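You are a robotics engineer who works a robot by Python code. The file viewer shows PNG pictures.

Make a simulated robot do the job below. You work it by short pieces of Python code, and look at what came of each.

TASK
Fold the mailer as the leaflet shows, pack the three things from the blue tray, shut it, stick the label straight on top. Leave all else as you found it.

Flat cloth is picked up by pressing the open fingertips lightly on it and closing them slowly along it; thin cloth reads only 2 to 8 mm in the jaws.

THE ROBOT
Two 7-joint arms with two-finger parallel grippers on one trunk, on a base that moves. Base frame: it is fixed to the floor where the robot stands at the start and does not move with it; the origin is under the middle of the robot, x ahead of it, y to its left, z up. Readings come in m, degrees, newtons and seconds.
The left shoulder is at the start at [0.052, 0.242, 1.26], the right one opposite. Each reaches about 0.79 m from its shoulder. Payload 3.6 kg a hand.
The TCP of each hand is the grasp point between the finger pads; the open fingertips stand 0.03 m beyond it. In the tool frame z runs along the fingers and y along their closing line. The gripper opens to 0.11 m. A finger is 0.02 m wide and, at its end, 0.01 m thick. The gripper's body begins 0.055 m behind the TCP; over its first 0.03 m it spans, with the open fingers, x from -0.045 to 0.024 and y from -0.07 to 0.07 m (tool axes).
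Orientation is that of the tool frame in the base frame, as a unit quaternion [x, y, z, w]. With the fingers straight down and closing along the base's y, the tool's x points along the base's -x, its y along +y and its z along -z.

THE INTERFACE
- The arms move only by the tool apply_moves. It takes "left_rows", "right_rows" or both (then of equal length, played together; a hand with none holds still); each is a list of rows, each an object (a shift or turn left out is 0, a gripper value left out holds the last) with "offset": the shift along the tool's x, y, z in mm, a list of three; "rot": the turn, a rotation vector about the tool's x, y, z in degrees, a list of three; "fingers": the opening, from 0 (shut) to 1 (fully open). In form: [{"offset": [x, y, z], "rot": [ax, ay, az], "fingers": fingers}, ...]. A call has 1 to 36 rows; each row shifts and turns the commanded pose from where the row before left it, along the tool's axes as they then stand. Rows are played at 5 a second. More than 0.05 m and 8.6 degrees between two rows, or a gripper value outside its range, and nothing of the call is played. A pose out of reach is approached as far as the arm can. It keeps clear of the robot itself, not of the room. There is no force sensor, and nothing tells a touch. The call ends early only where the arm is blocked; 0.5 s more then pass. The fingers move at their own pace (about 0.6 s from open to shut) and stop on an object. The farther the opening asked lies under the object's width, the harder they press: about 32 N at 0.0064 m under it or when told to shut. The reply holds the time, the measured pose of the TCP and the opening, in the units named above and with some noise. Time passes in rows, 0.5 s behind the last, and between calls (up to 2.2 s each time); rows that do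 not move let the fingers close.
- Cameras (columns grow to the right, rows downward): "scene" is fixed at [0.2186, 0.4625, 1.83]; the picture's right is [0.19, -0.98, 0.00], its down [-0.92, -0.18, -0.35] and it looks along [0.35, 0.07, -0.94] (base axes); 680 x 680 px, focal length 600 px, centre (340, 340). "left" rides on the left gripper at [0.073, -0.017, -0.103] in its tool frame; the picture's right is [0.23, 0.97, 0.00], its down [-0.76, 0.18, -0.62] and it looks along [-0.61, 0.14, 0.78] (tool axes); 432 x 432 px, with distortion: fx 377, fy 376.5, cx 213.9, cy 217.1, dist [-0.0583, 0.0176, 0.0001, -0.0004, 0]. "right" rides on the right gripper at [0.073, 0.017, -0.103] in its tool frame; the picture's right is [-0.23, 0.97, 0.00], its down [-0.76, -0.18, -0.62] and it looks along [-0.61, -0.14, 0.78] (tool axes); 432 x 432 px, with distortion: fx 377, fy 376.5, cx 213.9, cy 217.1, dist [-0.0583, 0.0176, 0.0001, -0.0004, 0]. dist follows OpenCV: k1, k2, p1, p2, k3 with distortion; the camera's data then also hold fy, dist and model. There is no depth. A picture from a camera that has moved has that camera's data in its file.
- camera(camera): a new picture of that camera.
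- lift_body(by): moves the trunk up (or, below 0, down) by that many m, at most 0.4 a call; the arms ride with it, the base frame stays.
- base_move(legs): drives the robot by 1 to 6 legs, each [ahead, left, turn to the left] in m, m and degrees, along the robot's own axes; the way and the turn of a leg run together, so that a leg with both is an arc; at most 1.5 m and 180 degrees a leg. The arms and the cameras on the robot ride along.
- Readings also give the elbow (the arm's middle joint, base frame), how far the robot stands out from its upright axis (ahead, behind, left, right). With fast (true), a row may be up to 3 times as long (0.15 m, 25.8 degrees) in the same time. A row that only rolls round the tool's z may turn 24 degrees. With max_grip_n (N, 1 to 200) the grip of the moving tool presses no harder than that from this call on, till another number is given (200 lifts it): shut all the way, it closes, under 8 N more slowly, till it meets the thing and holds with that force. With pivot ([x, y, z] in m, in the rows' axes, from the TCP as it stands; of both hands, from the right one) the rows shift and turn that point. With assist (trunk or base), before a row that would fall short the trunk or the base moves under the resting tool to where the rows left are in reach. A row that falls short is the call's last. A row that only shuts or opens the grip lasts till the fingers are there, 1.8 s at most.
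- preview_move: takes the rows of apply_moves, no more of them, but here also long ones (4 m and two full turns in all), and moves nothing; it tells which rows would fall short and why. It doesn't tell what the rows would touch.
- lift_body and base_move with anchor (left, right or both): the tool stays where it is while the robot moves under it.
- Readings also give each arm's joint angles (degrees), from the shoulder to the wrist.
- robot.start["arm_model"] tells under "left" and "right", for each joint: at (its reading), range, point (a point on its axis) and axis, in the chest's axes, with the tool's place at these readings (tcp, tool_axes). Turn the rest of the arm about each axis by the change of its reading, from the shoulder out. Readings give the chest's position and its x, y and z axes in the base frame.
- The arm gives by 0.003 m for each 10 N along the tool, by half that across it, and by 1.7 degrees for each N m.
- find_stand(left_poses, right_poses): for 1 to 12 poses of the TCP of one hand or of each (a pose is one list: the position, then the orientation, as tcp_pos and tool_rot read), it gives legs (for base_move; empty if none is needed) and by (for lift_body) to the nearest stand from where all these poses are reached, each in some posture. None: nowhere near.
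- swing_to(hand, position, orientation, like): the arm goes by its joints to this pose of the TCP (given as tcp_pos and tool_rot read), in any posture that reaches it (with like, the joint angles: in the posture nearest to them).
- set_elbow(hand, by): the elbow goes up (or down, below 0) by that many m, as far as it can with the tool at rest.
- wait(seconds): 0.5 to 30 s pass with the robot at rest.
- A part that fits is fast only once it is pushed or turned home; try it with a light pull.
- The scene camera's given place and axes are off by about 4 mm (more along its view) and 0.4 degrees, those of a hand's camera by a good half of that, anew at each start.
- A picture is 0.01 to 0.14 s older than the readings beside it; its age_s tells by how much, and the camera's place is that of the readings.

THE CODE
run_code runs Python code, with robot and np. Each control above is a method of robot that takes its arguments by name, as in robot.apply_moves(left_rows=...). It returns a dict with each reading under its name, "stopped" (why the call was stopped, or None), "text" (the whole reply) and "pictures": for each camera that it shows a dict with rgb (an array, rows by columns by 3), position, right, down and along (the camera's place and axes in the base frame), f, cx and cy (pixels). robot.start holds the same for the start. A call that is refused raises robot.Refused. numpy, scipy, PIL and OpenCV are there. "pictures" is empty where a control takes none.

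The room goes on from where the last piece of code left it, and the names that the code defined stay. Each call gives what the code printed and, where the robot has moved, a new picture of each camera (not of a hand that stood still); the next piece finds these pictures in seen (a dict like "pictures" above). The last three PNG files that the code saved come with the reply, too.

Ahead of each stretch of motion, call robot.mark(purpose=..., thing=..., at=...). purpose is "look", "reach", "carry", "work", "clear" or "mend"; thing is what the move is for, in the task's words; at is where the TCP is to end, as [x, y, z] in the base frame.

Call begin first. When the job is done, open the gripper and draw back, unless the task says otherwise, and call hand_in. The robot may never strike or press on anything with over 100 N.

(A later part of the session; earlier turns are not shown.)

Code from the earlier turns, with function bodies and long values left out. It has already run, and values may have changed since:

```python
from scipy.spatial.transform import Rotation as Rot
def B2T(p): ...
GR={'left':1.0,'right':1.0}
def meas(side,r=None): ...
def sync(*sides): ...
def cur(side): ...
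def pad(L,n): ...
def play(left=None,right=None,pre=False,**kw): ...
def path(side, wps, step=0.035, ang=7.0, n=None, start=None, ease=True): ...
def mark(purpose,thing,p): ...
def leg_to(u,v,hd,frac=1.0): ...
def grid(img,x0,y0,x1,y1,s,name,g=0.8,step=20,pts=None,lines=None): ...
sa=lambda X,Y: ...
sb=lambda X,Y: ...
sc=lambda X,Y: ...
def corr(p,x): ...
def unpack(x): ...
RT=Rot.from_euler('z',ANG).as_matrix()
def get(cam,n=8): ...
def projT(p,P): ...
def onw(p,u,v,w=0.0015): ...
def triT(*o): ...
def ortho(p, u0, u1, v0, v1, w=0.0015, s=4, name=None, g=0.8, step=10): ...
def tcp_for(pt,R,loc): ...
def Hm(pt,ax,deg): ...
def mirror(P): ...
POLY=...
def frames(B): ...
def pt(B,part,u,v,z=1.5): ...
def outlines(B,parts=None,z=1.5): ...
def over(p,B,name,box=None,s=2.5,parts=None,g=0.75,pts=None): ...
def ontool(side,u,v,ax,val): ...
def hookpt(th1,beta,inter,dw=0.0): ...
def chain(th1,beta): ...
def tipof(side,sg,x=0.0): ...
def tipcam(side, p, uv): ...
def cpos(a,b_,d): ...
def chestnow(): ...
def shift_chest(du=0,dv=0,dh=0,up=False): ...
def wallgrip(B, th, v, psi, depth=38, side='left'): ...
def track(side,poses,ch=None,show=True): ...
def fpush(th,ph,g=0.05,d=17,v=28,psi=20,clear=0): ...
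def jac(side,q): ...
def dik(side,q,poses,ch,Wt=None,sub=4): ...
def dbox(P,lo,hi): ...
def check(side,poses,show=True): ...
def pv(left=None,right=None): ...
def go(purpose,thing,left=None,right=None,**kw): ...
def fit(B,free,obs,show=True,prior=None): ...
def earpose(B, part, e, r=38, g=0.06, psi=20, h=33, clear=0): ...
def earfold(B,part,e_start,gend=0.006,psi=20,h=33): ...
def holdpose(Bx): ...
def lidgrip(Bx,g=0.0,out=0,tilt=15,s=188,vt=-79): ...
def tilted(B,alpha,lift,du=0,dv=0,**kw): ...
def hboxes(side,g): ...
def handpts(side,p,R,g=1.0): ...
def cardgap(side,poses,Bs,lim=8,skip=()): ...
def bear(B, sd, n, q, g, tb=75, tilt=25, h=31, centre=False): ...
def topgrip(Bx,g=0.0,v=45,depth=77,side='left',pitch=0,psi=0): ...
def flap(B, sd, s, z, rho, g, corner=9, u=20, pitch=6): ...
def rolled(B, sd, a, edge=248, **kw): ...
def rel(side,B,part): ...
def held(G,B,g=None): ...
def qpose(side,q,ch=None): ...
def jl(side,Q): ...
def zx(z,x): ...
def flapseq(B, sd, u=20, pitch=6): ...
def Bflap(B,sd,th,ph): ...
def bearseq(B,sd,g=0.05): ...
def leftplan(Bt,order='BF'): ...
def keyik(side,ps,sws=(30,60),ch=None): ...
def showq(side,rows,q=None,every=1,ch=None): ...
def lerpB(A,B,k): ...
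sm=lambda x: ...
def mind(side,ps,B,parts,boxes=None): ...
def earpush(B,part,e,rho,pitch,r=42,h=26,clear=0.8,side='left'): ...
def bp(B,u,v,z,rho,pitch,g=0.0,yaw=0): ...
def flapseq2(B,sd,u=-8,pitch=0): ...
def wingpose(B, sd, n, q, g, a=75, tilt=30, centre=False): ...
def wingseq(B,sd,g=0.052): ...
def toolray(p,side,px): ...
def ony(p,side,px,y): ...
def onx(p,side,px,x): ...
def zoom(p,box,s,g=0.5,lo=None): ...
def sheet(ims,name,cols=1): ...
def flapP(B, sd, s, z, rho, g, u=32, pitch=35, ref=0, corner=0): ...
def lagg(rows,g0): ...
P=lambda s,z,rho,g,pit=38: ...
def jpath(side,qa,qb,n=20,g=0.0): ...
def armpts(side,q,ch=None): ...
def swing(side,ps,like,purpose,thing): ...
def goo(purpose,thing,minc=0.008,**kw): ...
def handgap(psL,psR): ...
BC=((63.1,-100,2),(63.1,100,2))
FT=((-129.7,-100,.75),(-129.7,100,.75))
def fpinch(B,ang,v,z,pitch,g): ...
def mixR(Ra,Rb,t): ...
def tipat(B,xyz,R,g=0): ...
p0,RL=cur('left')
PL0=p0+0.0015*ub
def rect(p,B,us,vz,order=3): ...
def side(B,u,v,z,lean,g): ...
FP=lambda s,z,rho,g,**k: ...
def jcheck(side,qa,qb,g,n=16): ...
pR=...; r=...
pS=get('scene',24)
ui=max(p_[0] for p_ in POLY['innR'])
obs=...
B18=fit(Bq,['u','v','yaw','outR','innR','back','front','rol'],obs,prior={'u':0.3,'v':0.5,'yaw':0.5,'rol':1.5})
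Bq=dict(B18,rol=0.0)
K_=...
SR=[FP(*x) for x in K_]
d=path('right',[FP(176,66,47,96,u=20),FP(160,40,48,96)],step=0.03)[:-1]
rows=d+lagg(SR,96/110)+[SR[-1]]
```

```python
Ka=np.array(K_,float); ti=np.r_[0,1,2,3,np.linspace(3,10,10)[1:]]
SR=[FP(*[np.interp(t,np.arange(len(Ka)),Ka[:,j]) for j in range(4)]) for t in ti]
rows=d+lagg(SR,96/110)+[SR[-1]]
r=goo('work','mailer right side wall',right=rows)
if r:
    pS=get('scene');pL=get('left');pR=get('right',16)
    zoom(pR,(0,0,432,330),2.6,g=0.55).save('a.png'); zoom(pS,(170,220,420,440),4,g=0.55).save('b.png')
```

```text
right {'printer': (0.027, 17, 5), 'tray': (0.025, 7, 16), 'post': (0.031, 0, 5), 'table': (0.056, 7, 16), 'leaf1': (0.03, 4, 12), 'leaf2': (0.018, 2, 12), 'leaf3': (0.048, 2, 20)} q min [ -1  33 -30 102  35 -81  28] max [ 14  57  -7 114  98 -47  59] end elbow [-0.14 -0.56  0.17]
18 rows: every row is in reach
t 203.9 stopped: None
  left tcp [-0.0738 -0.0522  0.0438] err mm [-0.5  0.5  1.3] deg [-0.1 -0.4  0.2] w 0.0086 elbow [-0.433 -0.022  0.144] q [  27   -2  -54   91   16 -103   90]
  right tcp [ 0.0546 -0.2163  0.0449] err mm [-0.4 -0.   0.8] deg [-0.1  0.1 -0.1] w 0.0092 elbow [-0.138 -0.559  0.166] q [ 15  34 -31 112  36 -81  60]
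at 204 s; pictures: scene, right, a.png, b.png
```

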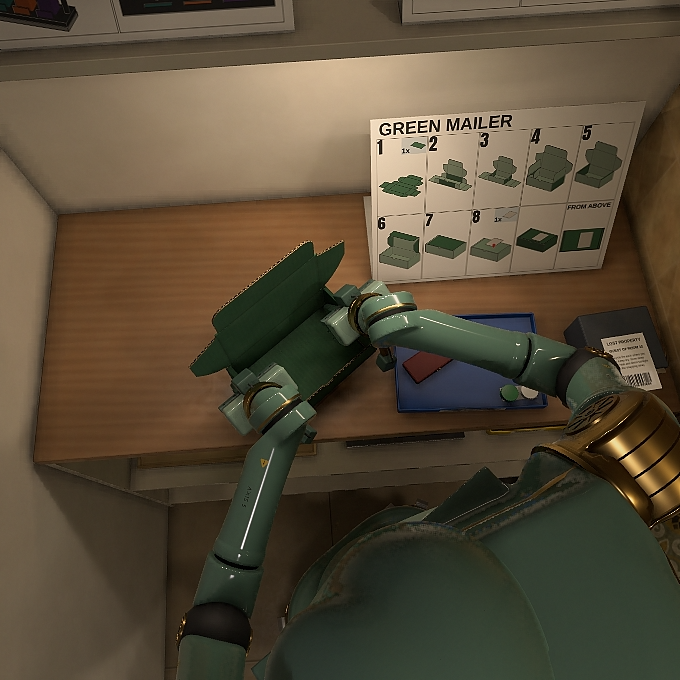

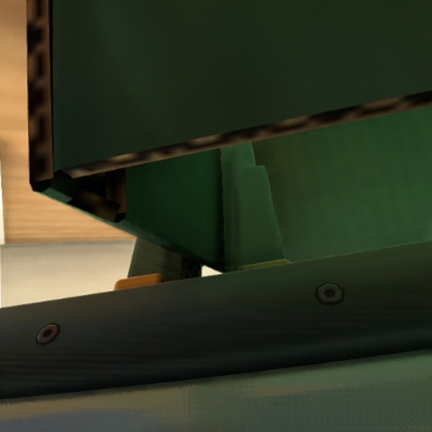

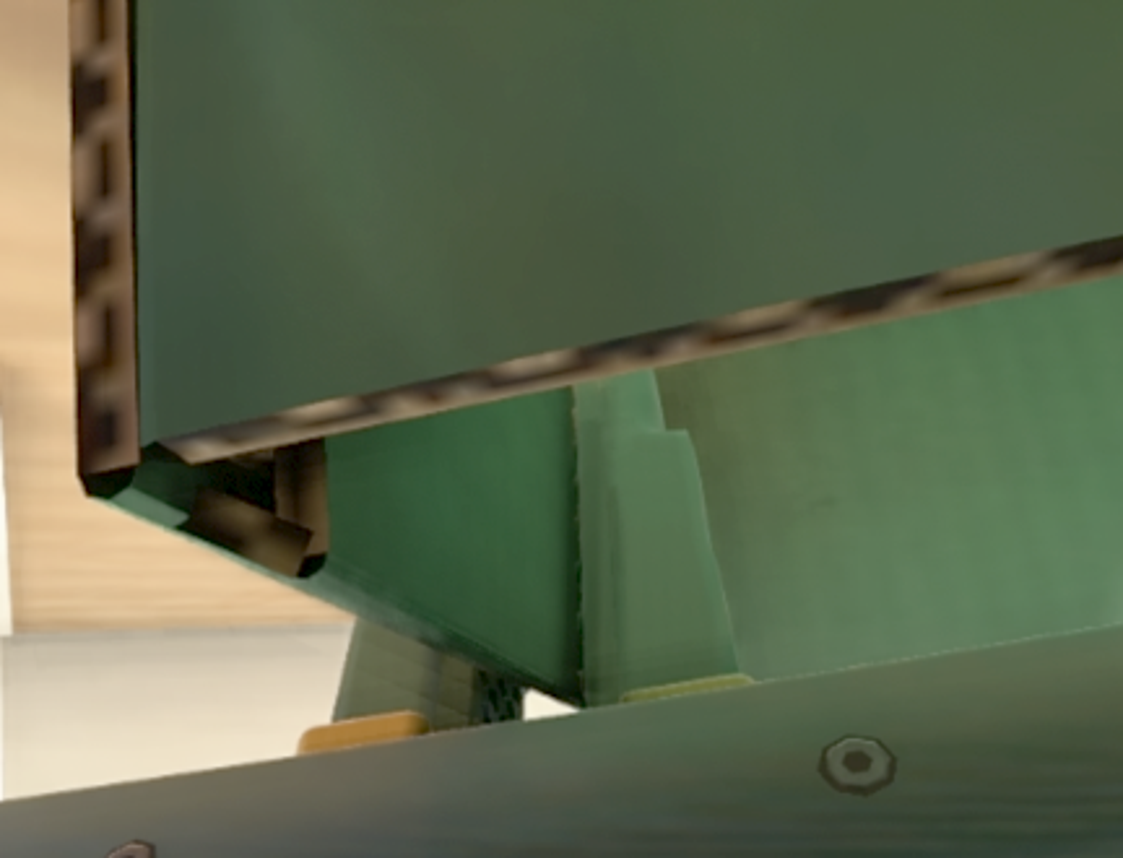

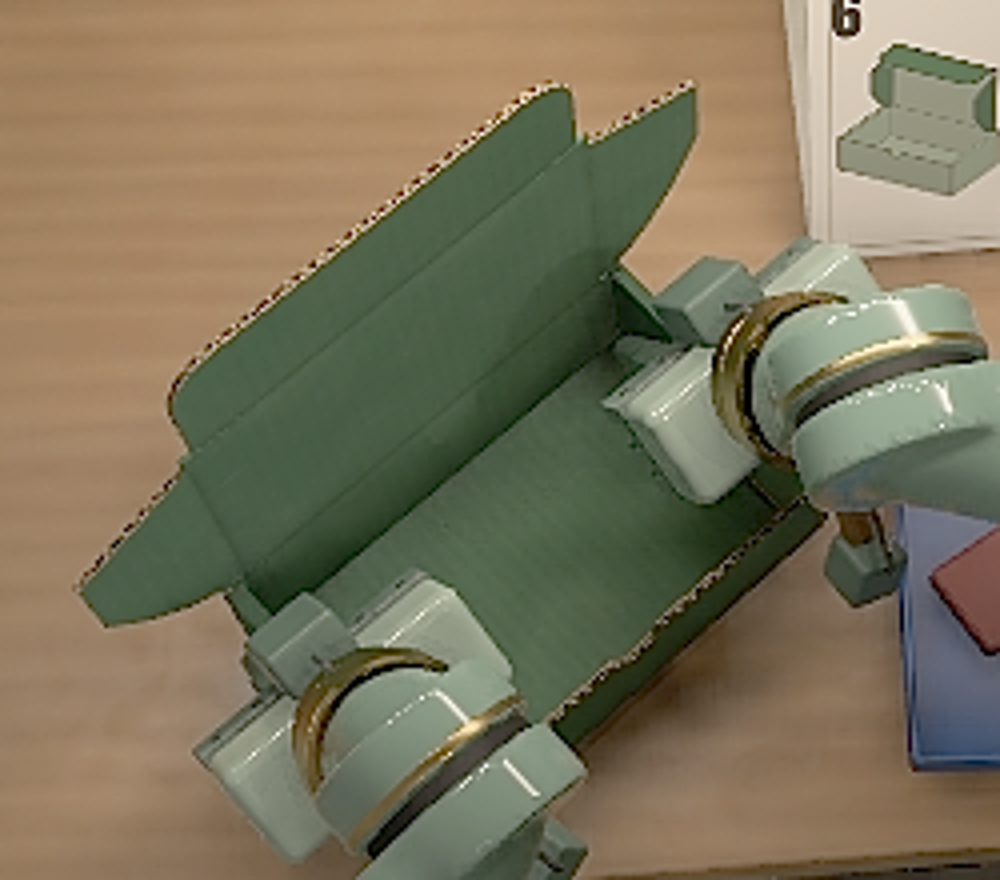

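```python
pR11=pR; p0,RR_=cur('right'); vb=frames(Bq)['base'][:3,1]; ub=frames(Bq)['base'][:3,0]; PR0=p0-0.0012*vb; print(p0)
rows=[(PR0+[0,0,-d_/1000],RR_) for d_ in (3,6,9,11.5,11.5)]
r=goo('work','mailer right side wall',right=rows)
pR=get('right',16); pL=get('left')
sheet([zoom(p,(0,100,280,300),3.2,g=0.5) for p in (pR11,pR)],'a.png',cols=2)
```

```text
[ 0.055  -0.2162  0.0441]
right {'printer': (0.027, 3, 5), 'tray': (0.02, 4, 40), 'table': (0.051, 4, 40), 'leaf1': (0.051, 4, 12)} q min [ 14  33 -32 110  34 -80  59] max [ 15  34 -31 111  35 -78  59] end elbow [-0.14 -0.56  0.17]
5 rows: every row is in reach
t 205.1 stopped: None
  left tcp [-0.074  -0.0527  0.044 ] err mm [-0.8 -0.   1.5] deg [ 0.1 -0.6  0.4] w 0.0086 elbow [-0.432 -0.023  0.145] q [  27   -2  -55   90   15 -103   90]
  right tcp [ 0.0553 -0.2177  0.0389] err mm [-0.4 -0.5  6.3] deg [-0.4  0.4 -0.2] w 0.0093 elbow [-0.139 -0.555  0.169] q [ 15  33 -31 110  35 -80  59]
at 205 s; pictures: scene, right, a.png
```

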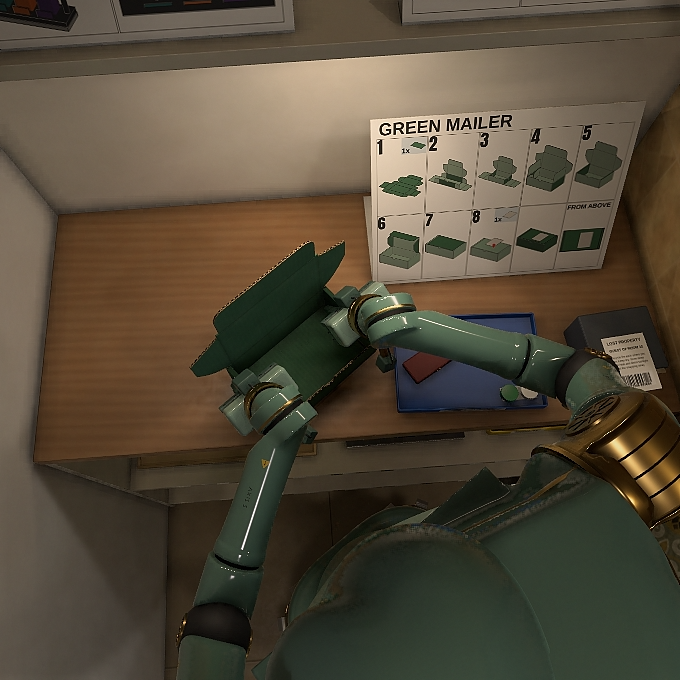

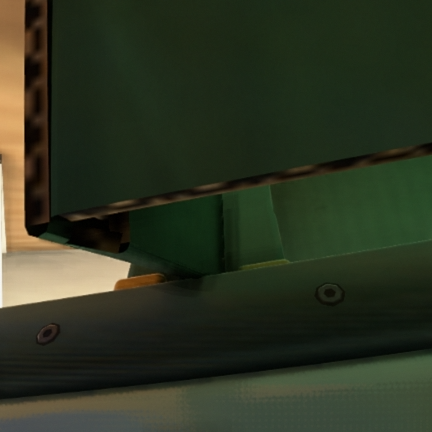

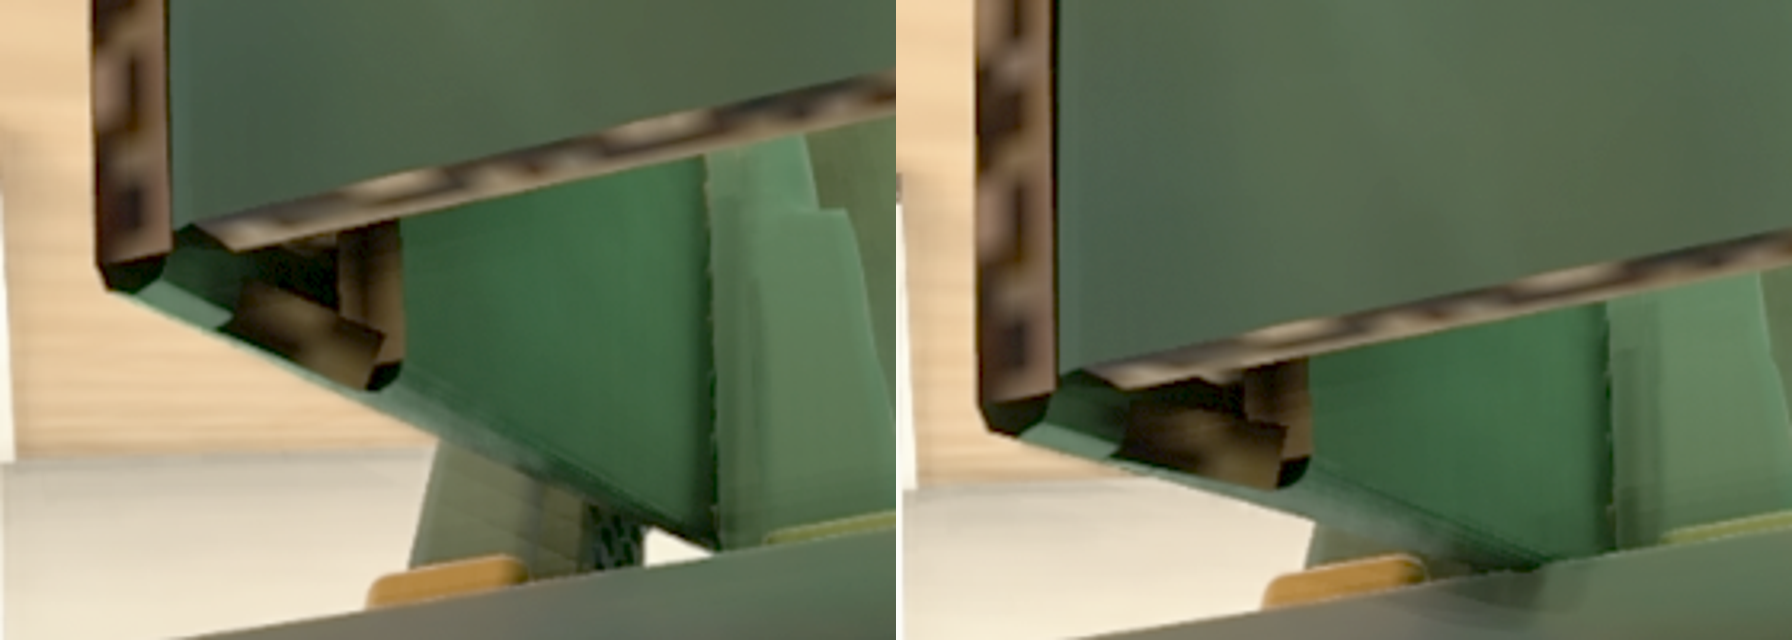

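```python
pR12=pR
def rollabout(ps,piv,ax,deg,dz=0):
    Q=Rot.from_rotvec(np.radians(deg)*ax).as_matrix(); return (piv+Q@(ps[0]-piv)+[0,0,dz/1000],Q@ps[1])
base=(PR0+[0,0,-0.0052],RR_)   # palm on the spine, no load
piv=base[0]+np.array([0,0,0.029])
rows=[rollabout(base,piv,ub,a_,-d_) for a_,d_ in ((-0.5,3.8),(-1.5,3.6),(-2.5,3.6),(-3.3,4),(-3.3,5),(-2,6),(-0.8,6.8),(-0.3,7))]
r=goo('work','mailer right side wall',right=rows)
pR=get('right',16); pL=get('left')
sheet([zoom(p,(0,100,280,300),3.2,g=0.5) for p in (pR12,pR)],'a.png',cols=2)
```

```text
right {'printer': (0.028, 4, 5), 'tray': (0.019, 6, 40), 'table': (0.05, 6, 42), 'leaf1': (0.05, 7, 12)} q min [ 14  33 -33 109  32 -81  59] max [ 15  33 -32 110  34 -78  59] end elbow [-0.14 -0.56  0.17]
8 rows: every row is in reach
t 207.4 stopped: None
  left tcp [-0.0739 -0.0526  0.0441] err mm [-0.7  0.1  1.6] deg [ 0.2 -0.6  0.3] w 0.0086 elbow [-0.432 -0.023  0.145] q [  27   -2  -55   91   15 -103   90]
  right tcp [ 0.0575 -0.2174  0.0368] err mm [ 1.7 -0.1  4.9] deg [-0.2  0.6  0.1] w 0.0102 elbow [-0.142 -0.558  0.165] q [ 15  33 -32 110  35 -80  59]
at 207 s; pictures: scene, a.png
```

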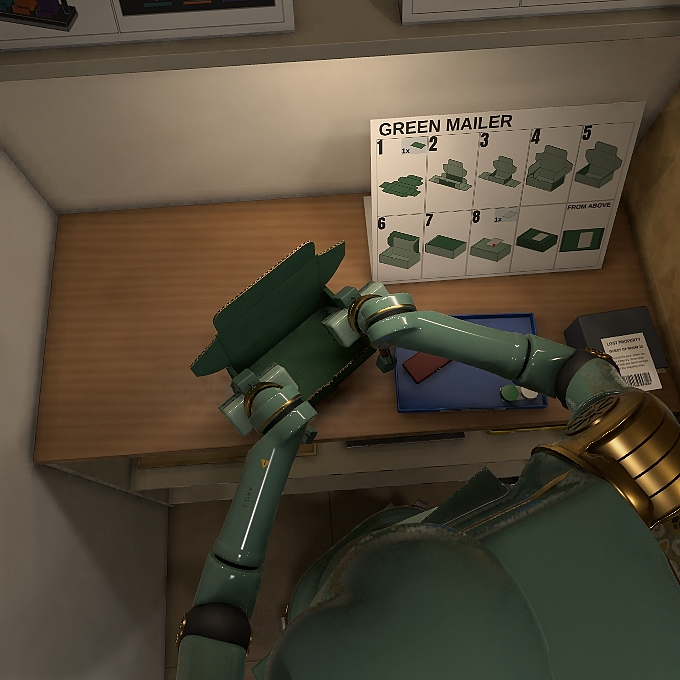

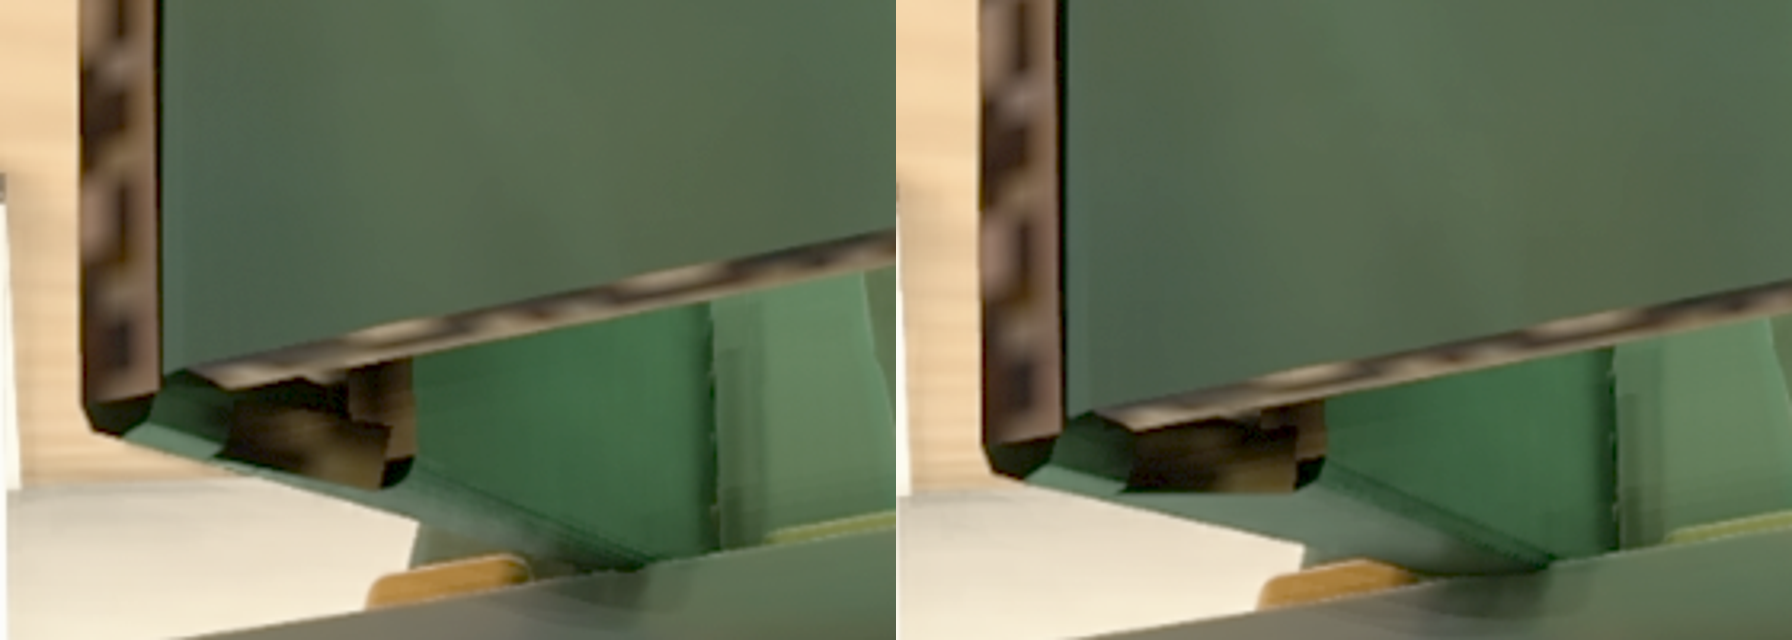

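```python
pR13=pR; c=cur('right')
rows=[(c[0],c[1],14/110)]*3+[(PR0+[0,0,-d_/1000],RR_,14/110) for d_ in (8,4,0)]
r=goo('work','mailer right side wall',right=rows)
pR=get('right',16); pL=get('left')
sheet([zoom(p,(0,100,280,300),3.2,g=0.5) for p in (pR13,pR)],'a.png',cols=2)
```

```text
right {'printer': (0.028, 0, 5), 'tray': (0.019, 0, 40), 'table': (0.05, 0, 42), 'leaf1': (0.05, 0, 12)} q min [ 14  33 -32 109  33 -81  59] max [ 15  34 -31 111  35 -78  59] end elbow [-0.14 -0.56  0.17]
6 rows: every row is in reach
t 209.0 stopped: None
  left tcp [-0.0736 -0.0528  0.0434] err mm [-0.4 -0.1  0.9] deg [-0.1 -0.2  0.2] w 0.0086 elbow [-0.432 -0.023  0.145] q [  27   -2  -54   91   16 -103   90]
  right tcp [ 0.0562 -0.2161  0.0436] err mm [ 0.5  1.1 -0.5] deg [-0.  -0.1  0. ] w 0.014 elbow [-0.142 -0.558  0.165] q [ 15  33 -31 112  35 -81  59]
at 209 s; pictures: scene, right, a.png
```

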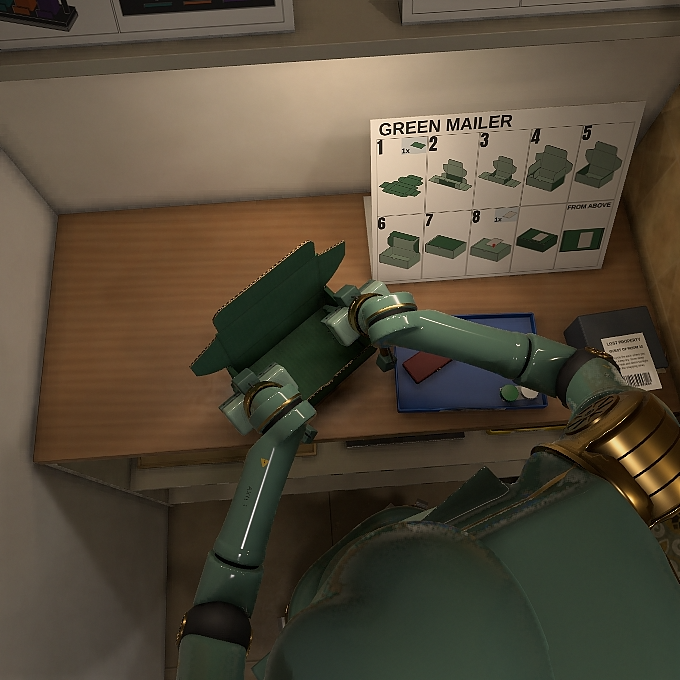

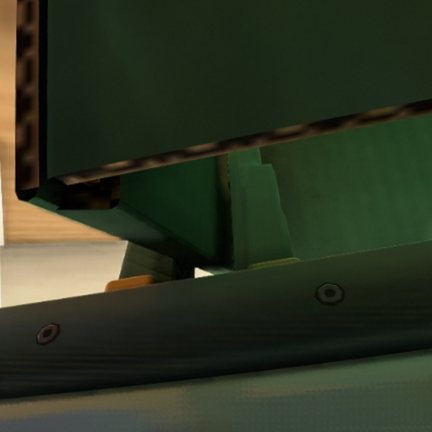

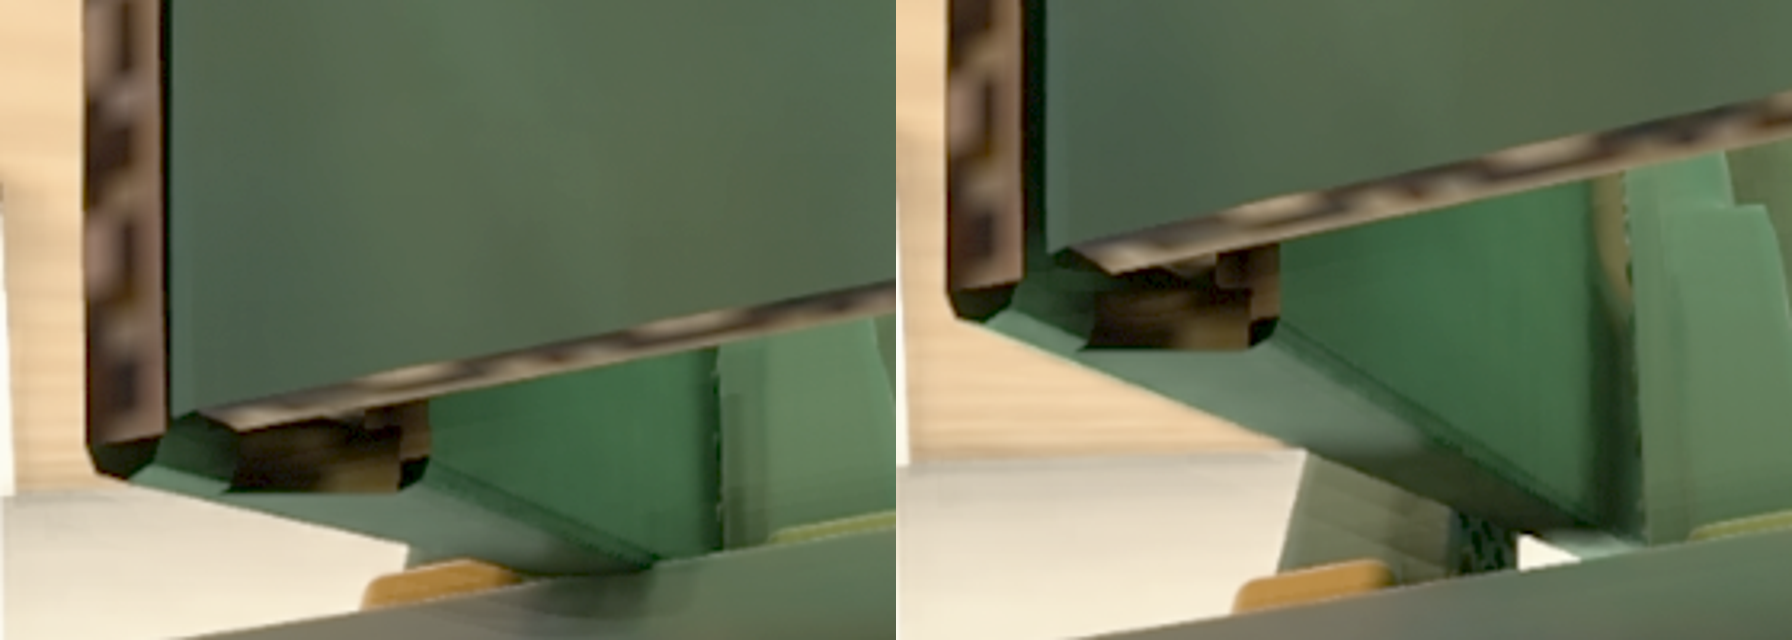

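```python
pL11=get('left',16)
Rr=[(PR0+[0,0,-d_/1000],RR_,10.8/110) for d_ in (4,8,10.5,10.5)]
baseL=(PL0+[0,0,0.0392-PL0[2]],RL); pivL=baseL[0]+np.array([0,0,0.029]); gl=10.8/110
c=(*cur('left')[:2],GR['left'])
Lr=[c]*3+[(c[0],c[1],gl)]*2+[(*rollabout(baseL,pivL,ub,a_,-d_),gl) for a_,d_ in ((0,0),(0,3.2),(0.7,3.6),(1.8,3.6),(2.9,3.6),(3.8,4),(3.8,5),(2.2,6),(0.9,7),(0.3,7.2))]
r=goo('work','mailer left side wall',left=Lr,right=Rr,max_grip_n=200,at=Lr)
pR=get('right',16); pL=get('left',16); pS=get('scene')
sheet([zoom(p,(152,100,432,300),3.2,g=0.5) for p in (pL11,pL)]+[zoom(p,(0,100,280,300),3.2,g=0.5) for p in (pR13,pR)],'a.png',cols=2)
```

```text
left {'table': (0.05, 14, 40)} q min [  27   -3  -55   88   15 -104   89] max [  27   -2  -54   91   16 -101   90] end elbow [-0.43 -0.02  0.15]
right {'printer': (0.027, 3, 5), 'tray': (0.021, 3, 40), 'table': (0.052, 3, 40), 'leaf1': (0.051, 2, 12)} q min [ 14  33 -32 110  34 -80  59] max [ 14  33 -31 111  35 -79  59] end elbow [-0.14 -0.56  0.17]
15 rows: every row is in reach
t 212.8 stopped: None
  left tcp [-0.0732 -0.0532  0.0378] err mm [ 0.1 -0.7  5.8] deg [-0.8  0.6  0.2] w 0.0112 elbow [-0.43  -0.025  0.146] q [  27   -3  -54   89   16 -102   89]
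  right tcp [ 0.0544 -0.2179  0.0375] err mm [-1.3 -0.7  3.9] deg [-0.5  0.6 -0.1] w 0.0112 elbow [-0.14  -0.554  0.168] q [ 15  33 -31 110  35 -80  59]
at 213 s; pictures: scene, right, left, a.png
```

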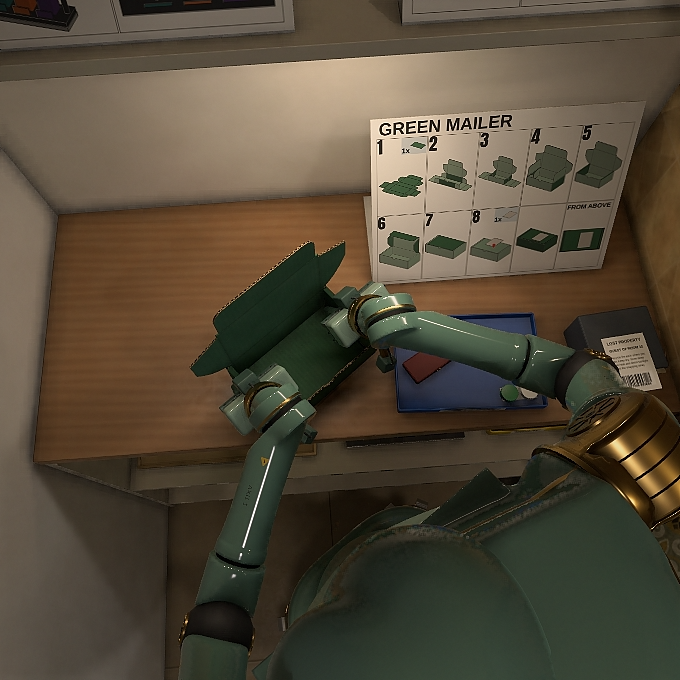

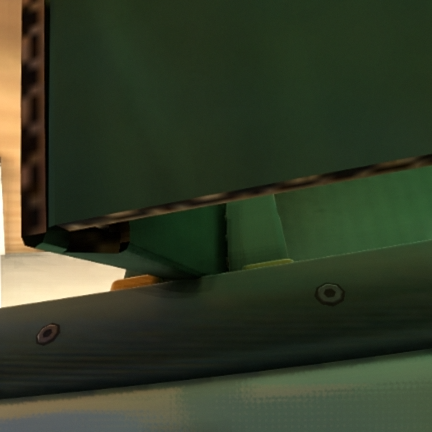

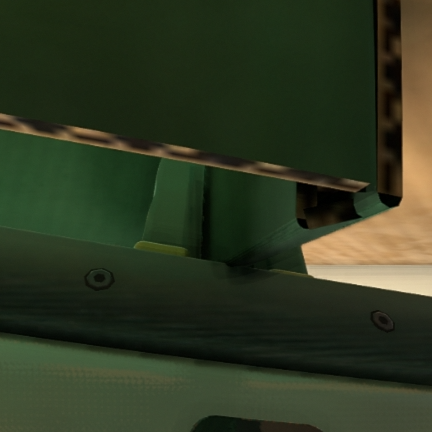

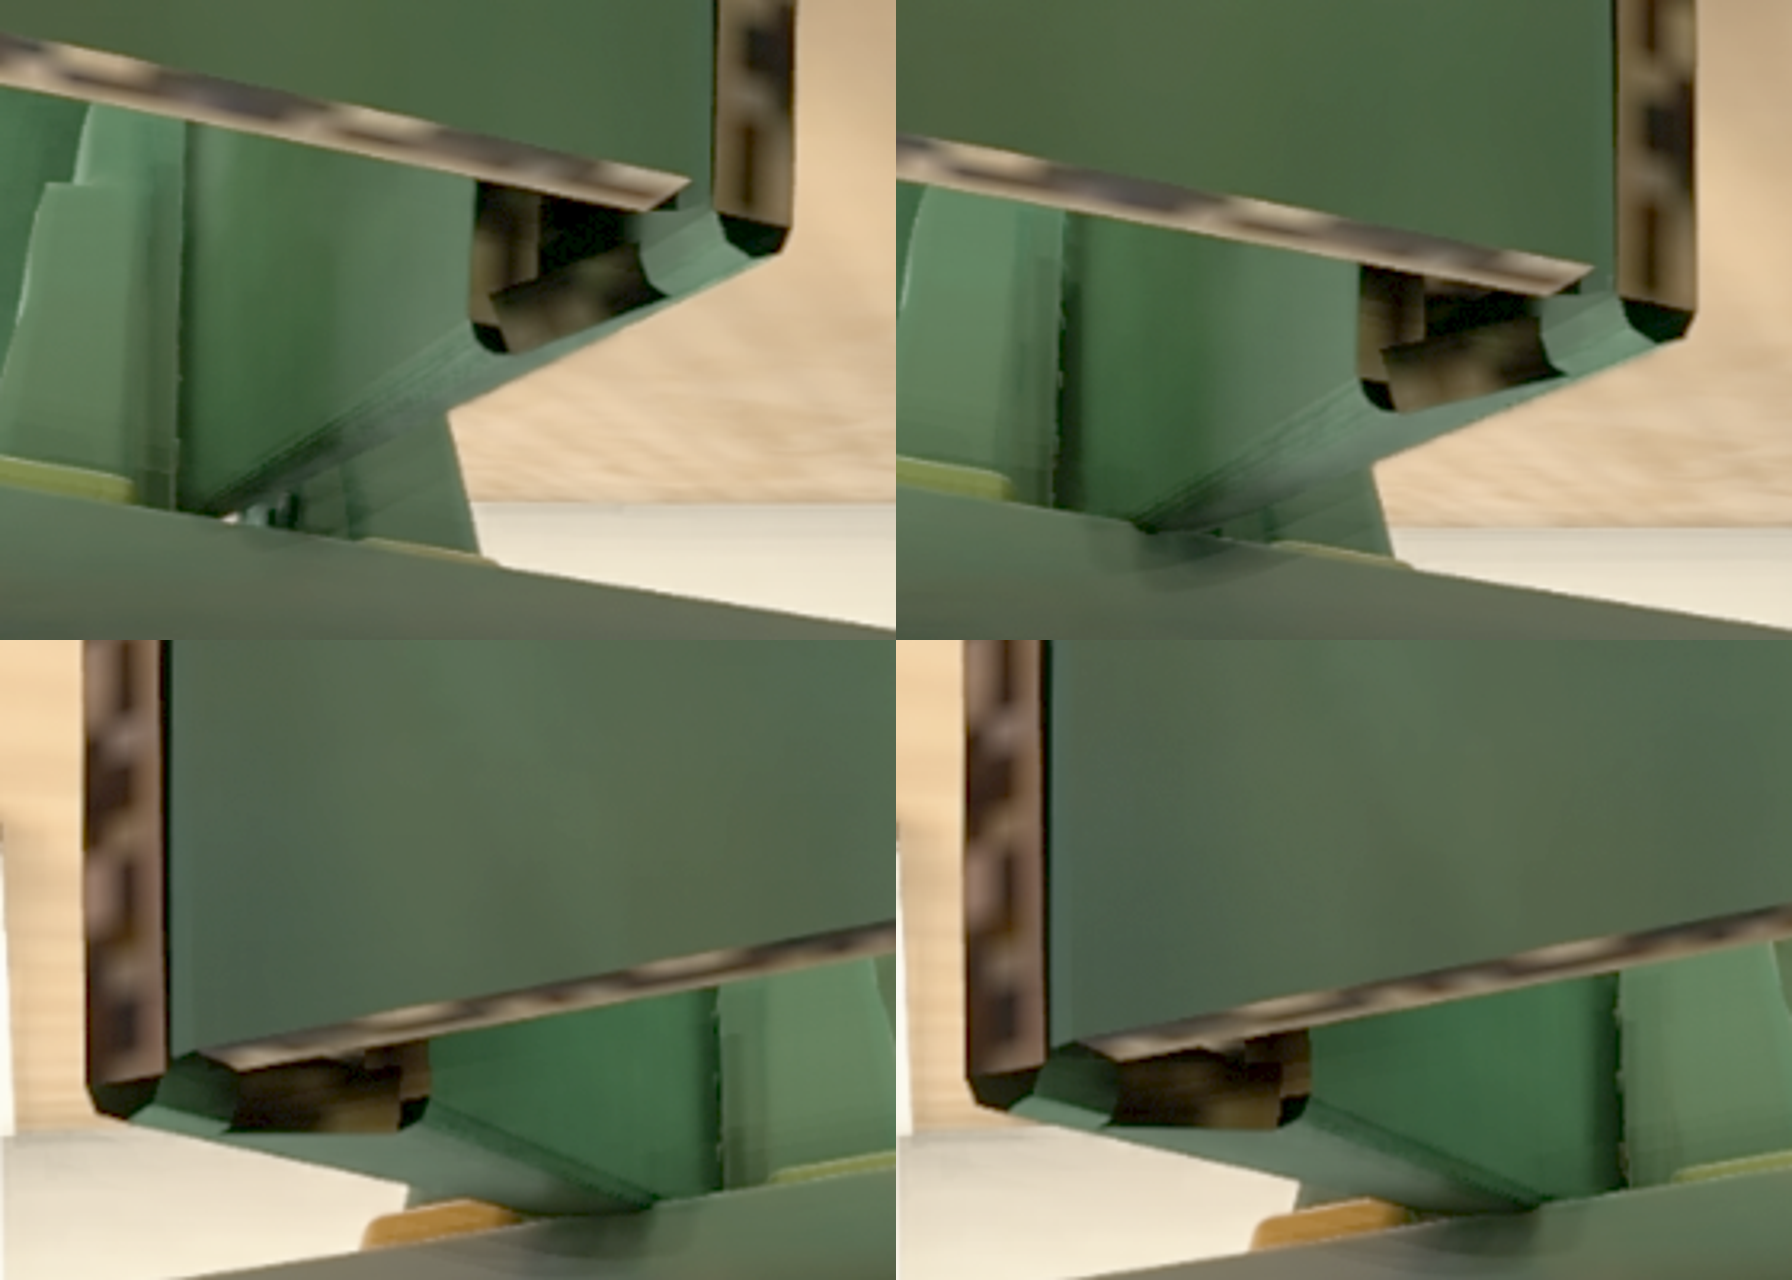

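```python
pL12=pL
rows=[(PL0+[0,0,z-PL0[2]],RL,g/110) for z,g in ((0.037,10.8),(0.042,10.8),(0.0425,10.8),(0.0425,10.0),(0.0425,10.0))]
r=goo('mend','mailer left side wall',left=rows)
pL=get('left',16)
sheet([zoom(p,(152,60,432,300),3.2,g=0.5) for p in (pL12,pL)],'a.png',cols=2)
```

```text
left {'table': (0.055, 0, 40)} q min [  27   -3  -54   89   15 -102   89] max [  27   -2  -54   90   16 -101   89] end elbow [-0.43 -0.03  0.15]
5 rows: every row is in reach
t 214.4 stopped: None
  left tcp [-0.0737 -0.0519  0.0429] err mm [-0.5  0.7  0.4] deg [0.1 0.2 0.1] w 0.0106 elbow [-0.43  -0.025  0.146] q [  26   -3  -54   90   16 -103   88]
  right tcp [ 0.0544 -0.2179  0.0374] err mm [-1.3 -0.7  3.8] deg [-0.4  0.5  0.1] w 0.0112 elbow [-0.14  -0.554  0.168] q [ 15  33 -31 110  35 -80  59]
at 214 s; pictures: scene, left, a.png
```

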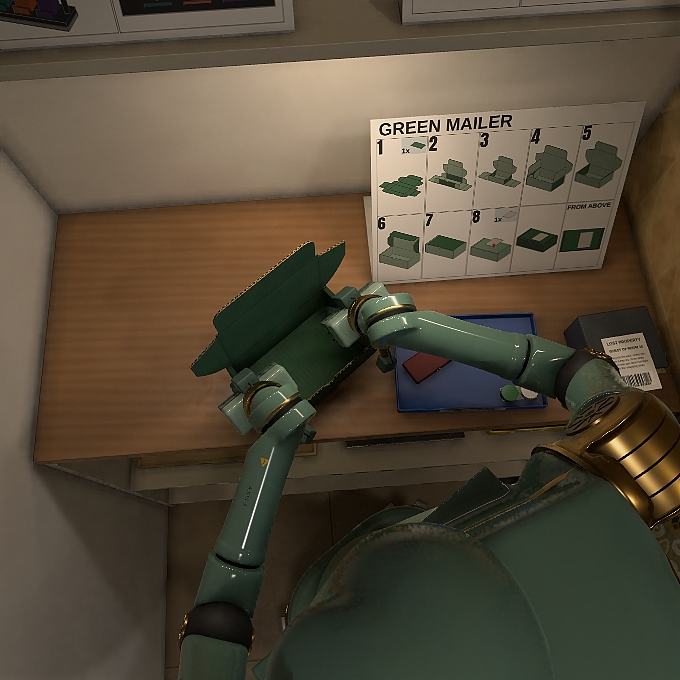

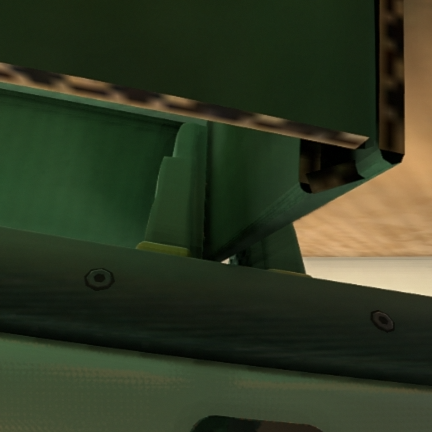

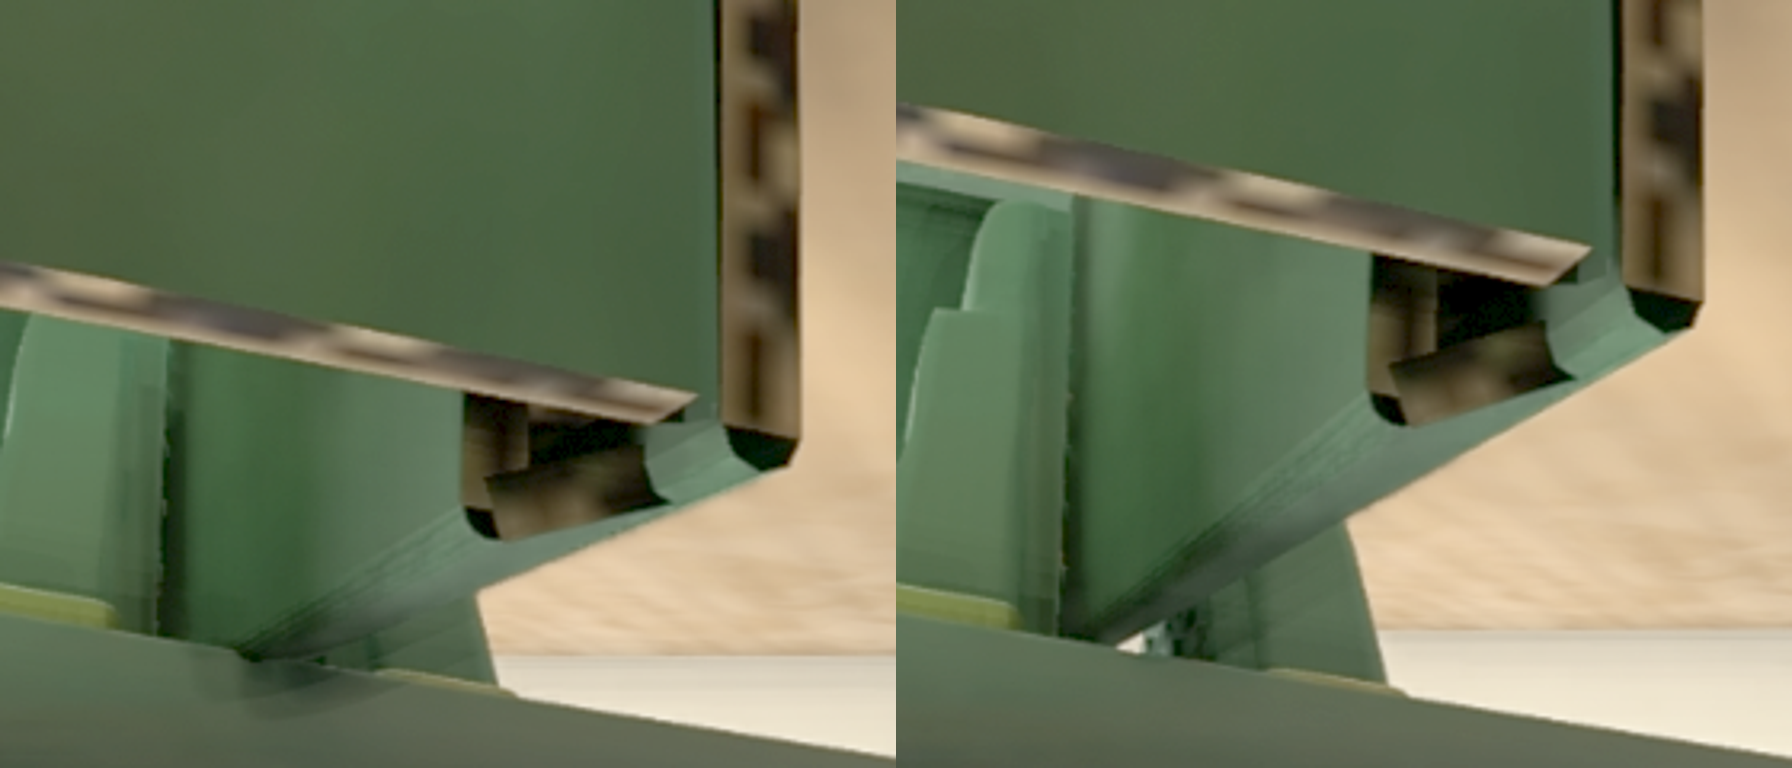

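```python
pL13=pL; gl=GR['left']
rows=[(*rollabout(baseL,pivL,ub,a_,-d_),gl) for a_,d_ in ((0,0),(0,4),(0,5.5),(1,4.8),(2.2,4.6),(3.4,4.6),(4.5,4.8),(5.3,5.2),(4,6.2),(2.2,7.2),(0.8,7.6),(0.3,7.6))]
r=goo('mend','mailer left side wall',left=rows)
pL=get('left',16)
sheet([zoom(p,(152,60,432,300),3.2,g=0.5) for p in (pL12,pL)],'a.png',cols=2)
```

```text
left {'table': (0.049, 9, 40)} q min [  26   -4  -55   87   14 -105   89] max [  27   -2  -54   90   15 -100   89] end elbow [-0.43 -0.02  0.15]
12 rows: every row is in reach
t 217.7 stopped: None
  left tcp [-0.0731 -0.0532  0.0388] err mm [ 0.2 -0.7  7.2] deg [-0.7  0.4  0.3] w 0.0092 elbow [-0.429 -0.026  0.143] q [  27   -3  -54   90   16 -102   89]
  right tcp [ 0.0542 -0.2177  0.0375] err mm [-1.5 -0.5  3.9] deg [-0.4  0.5  0. ] w 0.0112 elbow [-0.141 -0.558  0.164] q [ 15  33 -31 110  36 -81  59]
at 218 s; pictures: scene, left, a.png
```

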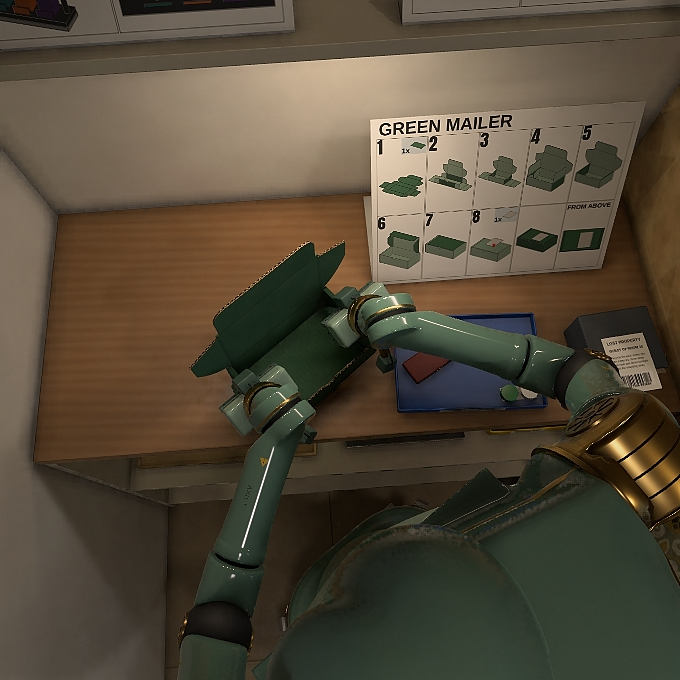

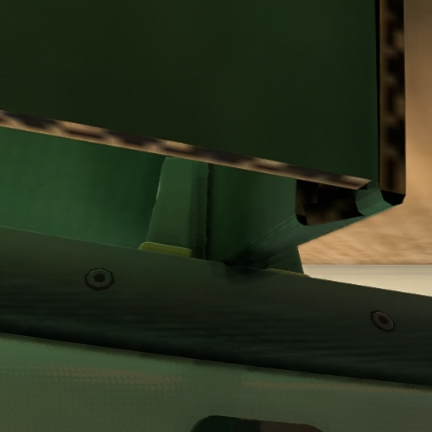

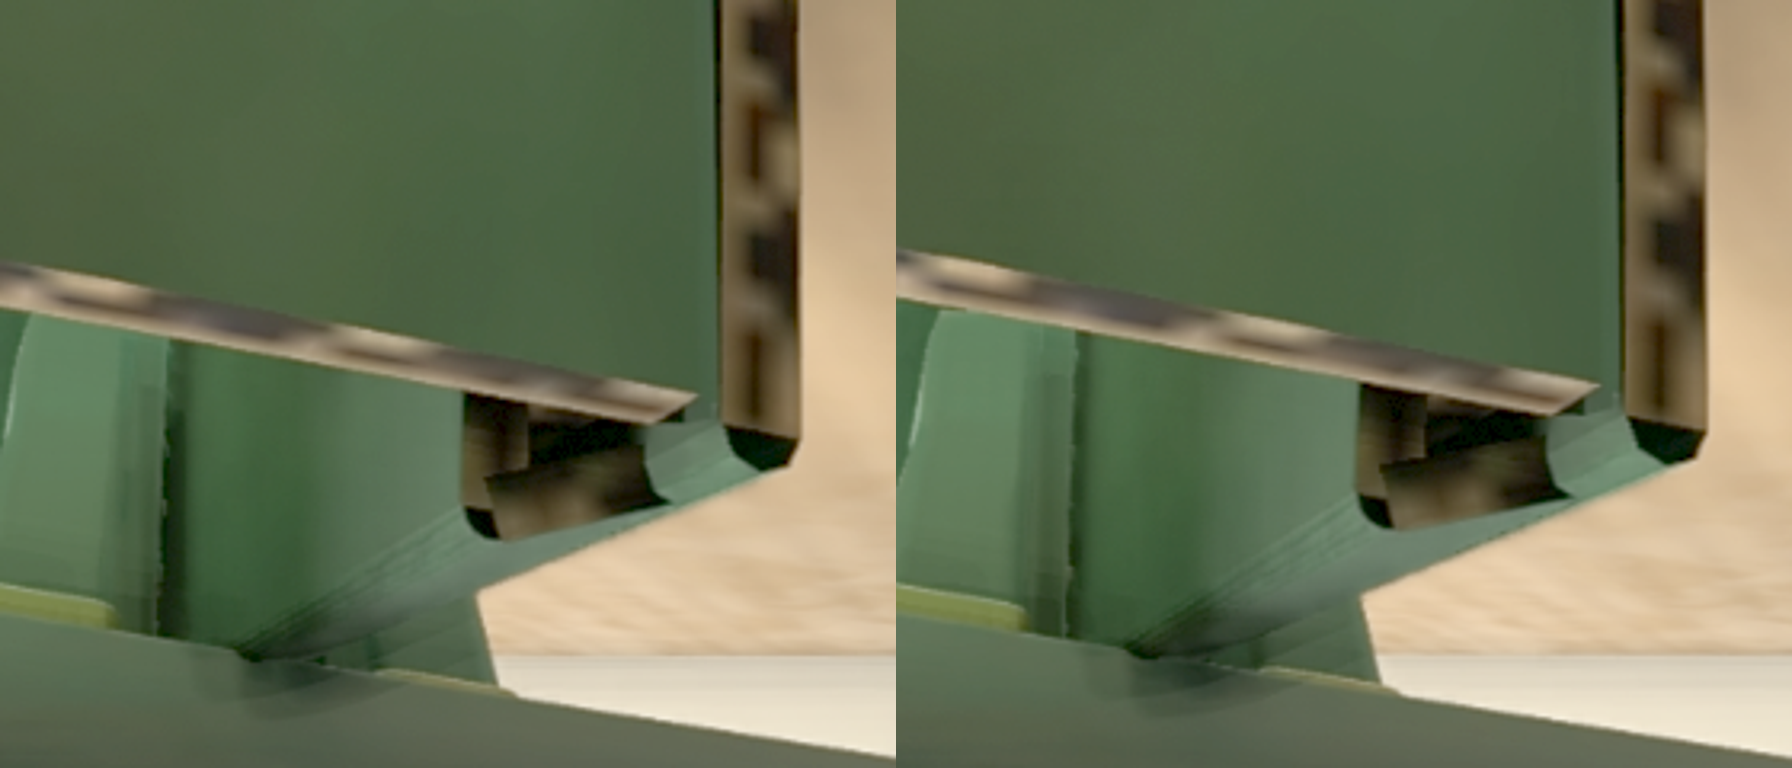

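```python
pL14=pL
rows=[(*rollabout(baseL,pivL,ub,a_,-d_),gl) for a_,d_ in ((1.2,8.6),(2.2,9.8),(2.6,11),(1.6,11),(0.6,10),(0.3,7.5))]
r=goo('work','mailer left side wall',left=rows)
pL=get('left',16)
sheet([zoom(p,(152,60,432,300),3.2,g=0.5) for p in (pL14,pL)],'a.png',cols=2)
```

```text
left {'table': (0.045, 2, 40)} q min [  27   -3  -55   87   14 -102   89] max [  27   -2  -55   88   15 -100   89] end elbow [-0.43 -0.02  0.15]
6 rows: every row is in reach
t 219.0 stopped: None
  left tcp [-0.073  -0.0527  0.0364] err mm [ 0.3 -0.2  4.7] deg [-0.7  0.6  0.4] w 0.0094 elbow [-0.431 -0.027  0.143] q [  27   -3  -54   89   16 -102   89]
  right tcp [ 0.0542 -0.2177  0.0375] err mm [-1.5 -0.5  3.9] deg [-0.4  0.5  0.1] w 0.0112 elbow [-0.141 -0.558  0.164] q [ 15  33 -31 110  36 -81  59]
at 219 s; pictures: scene, a.png
```

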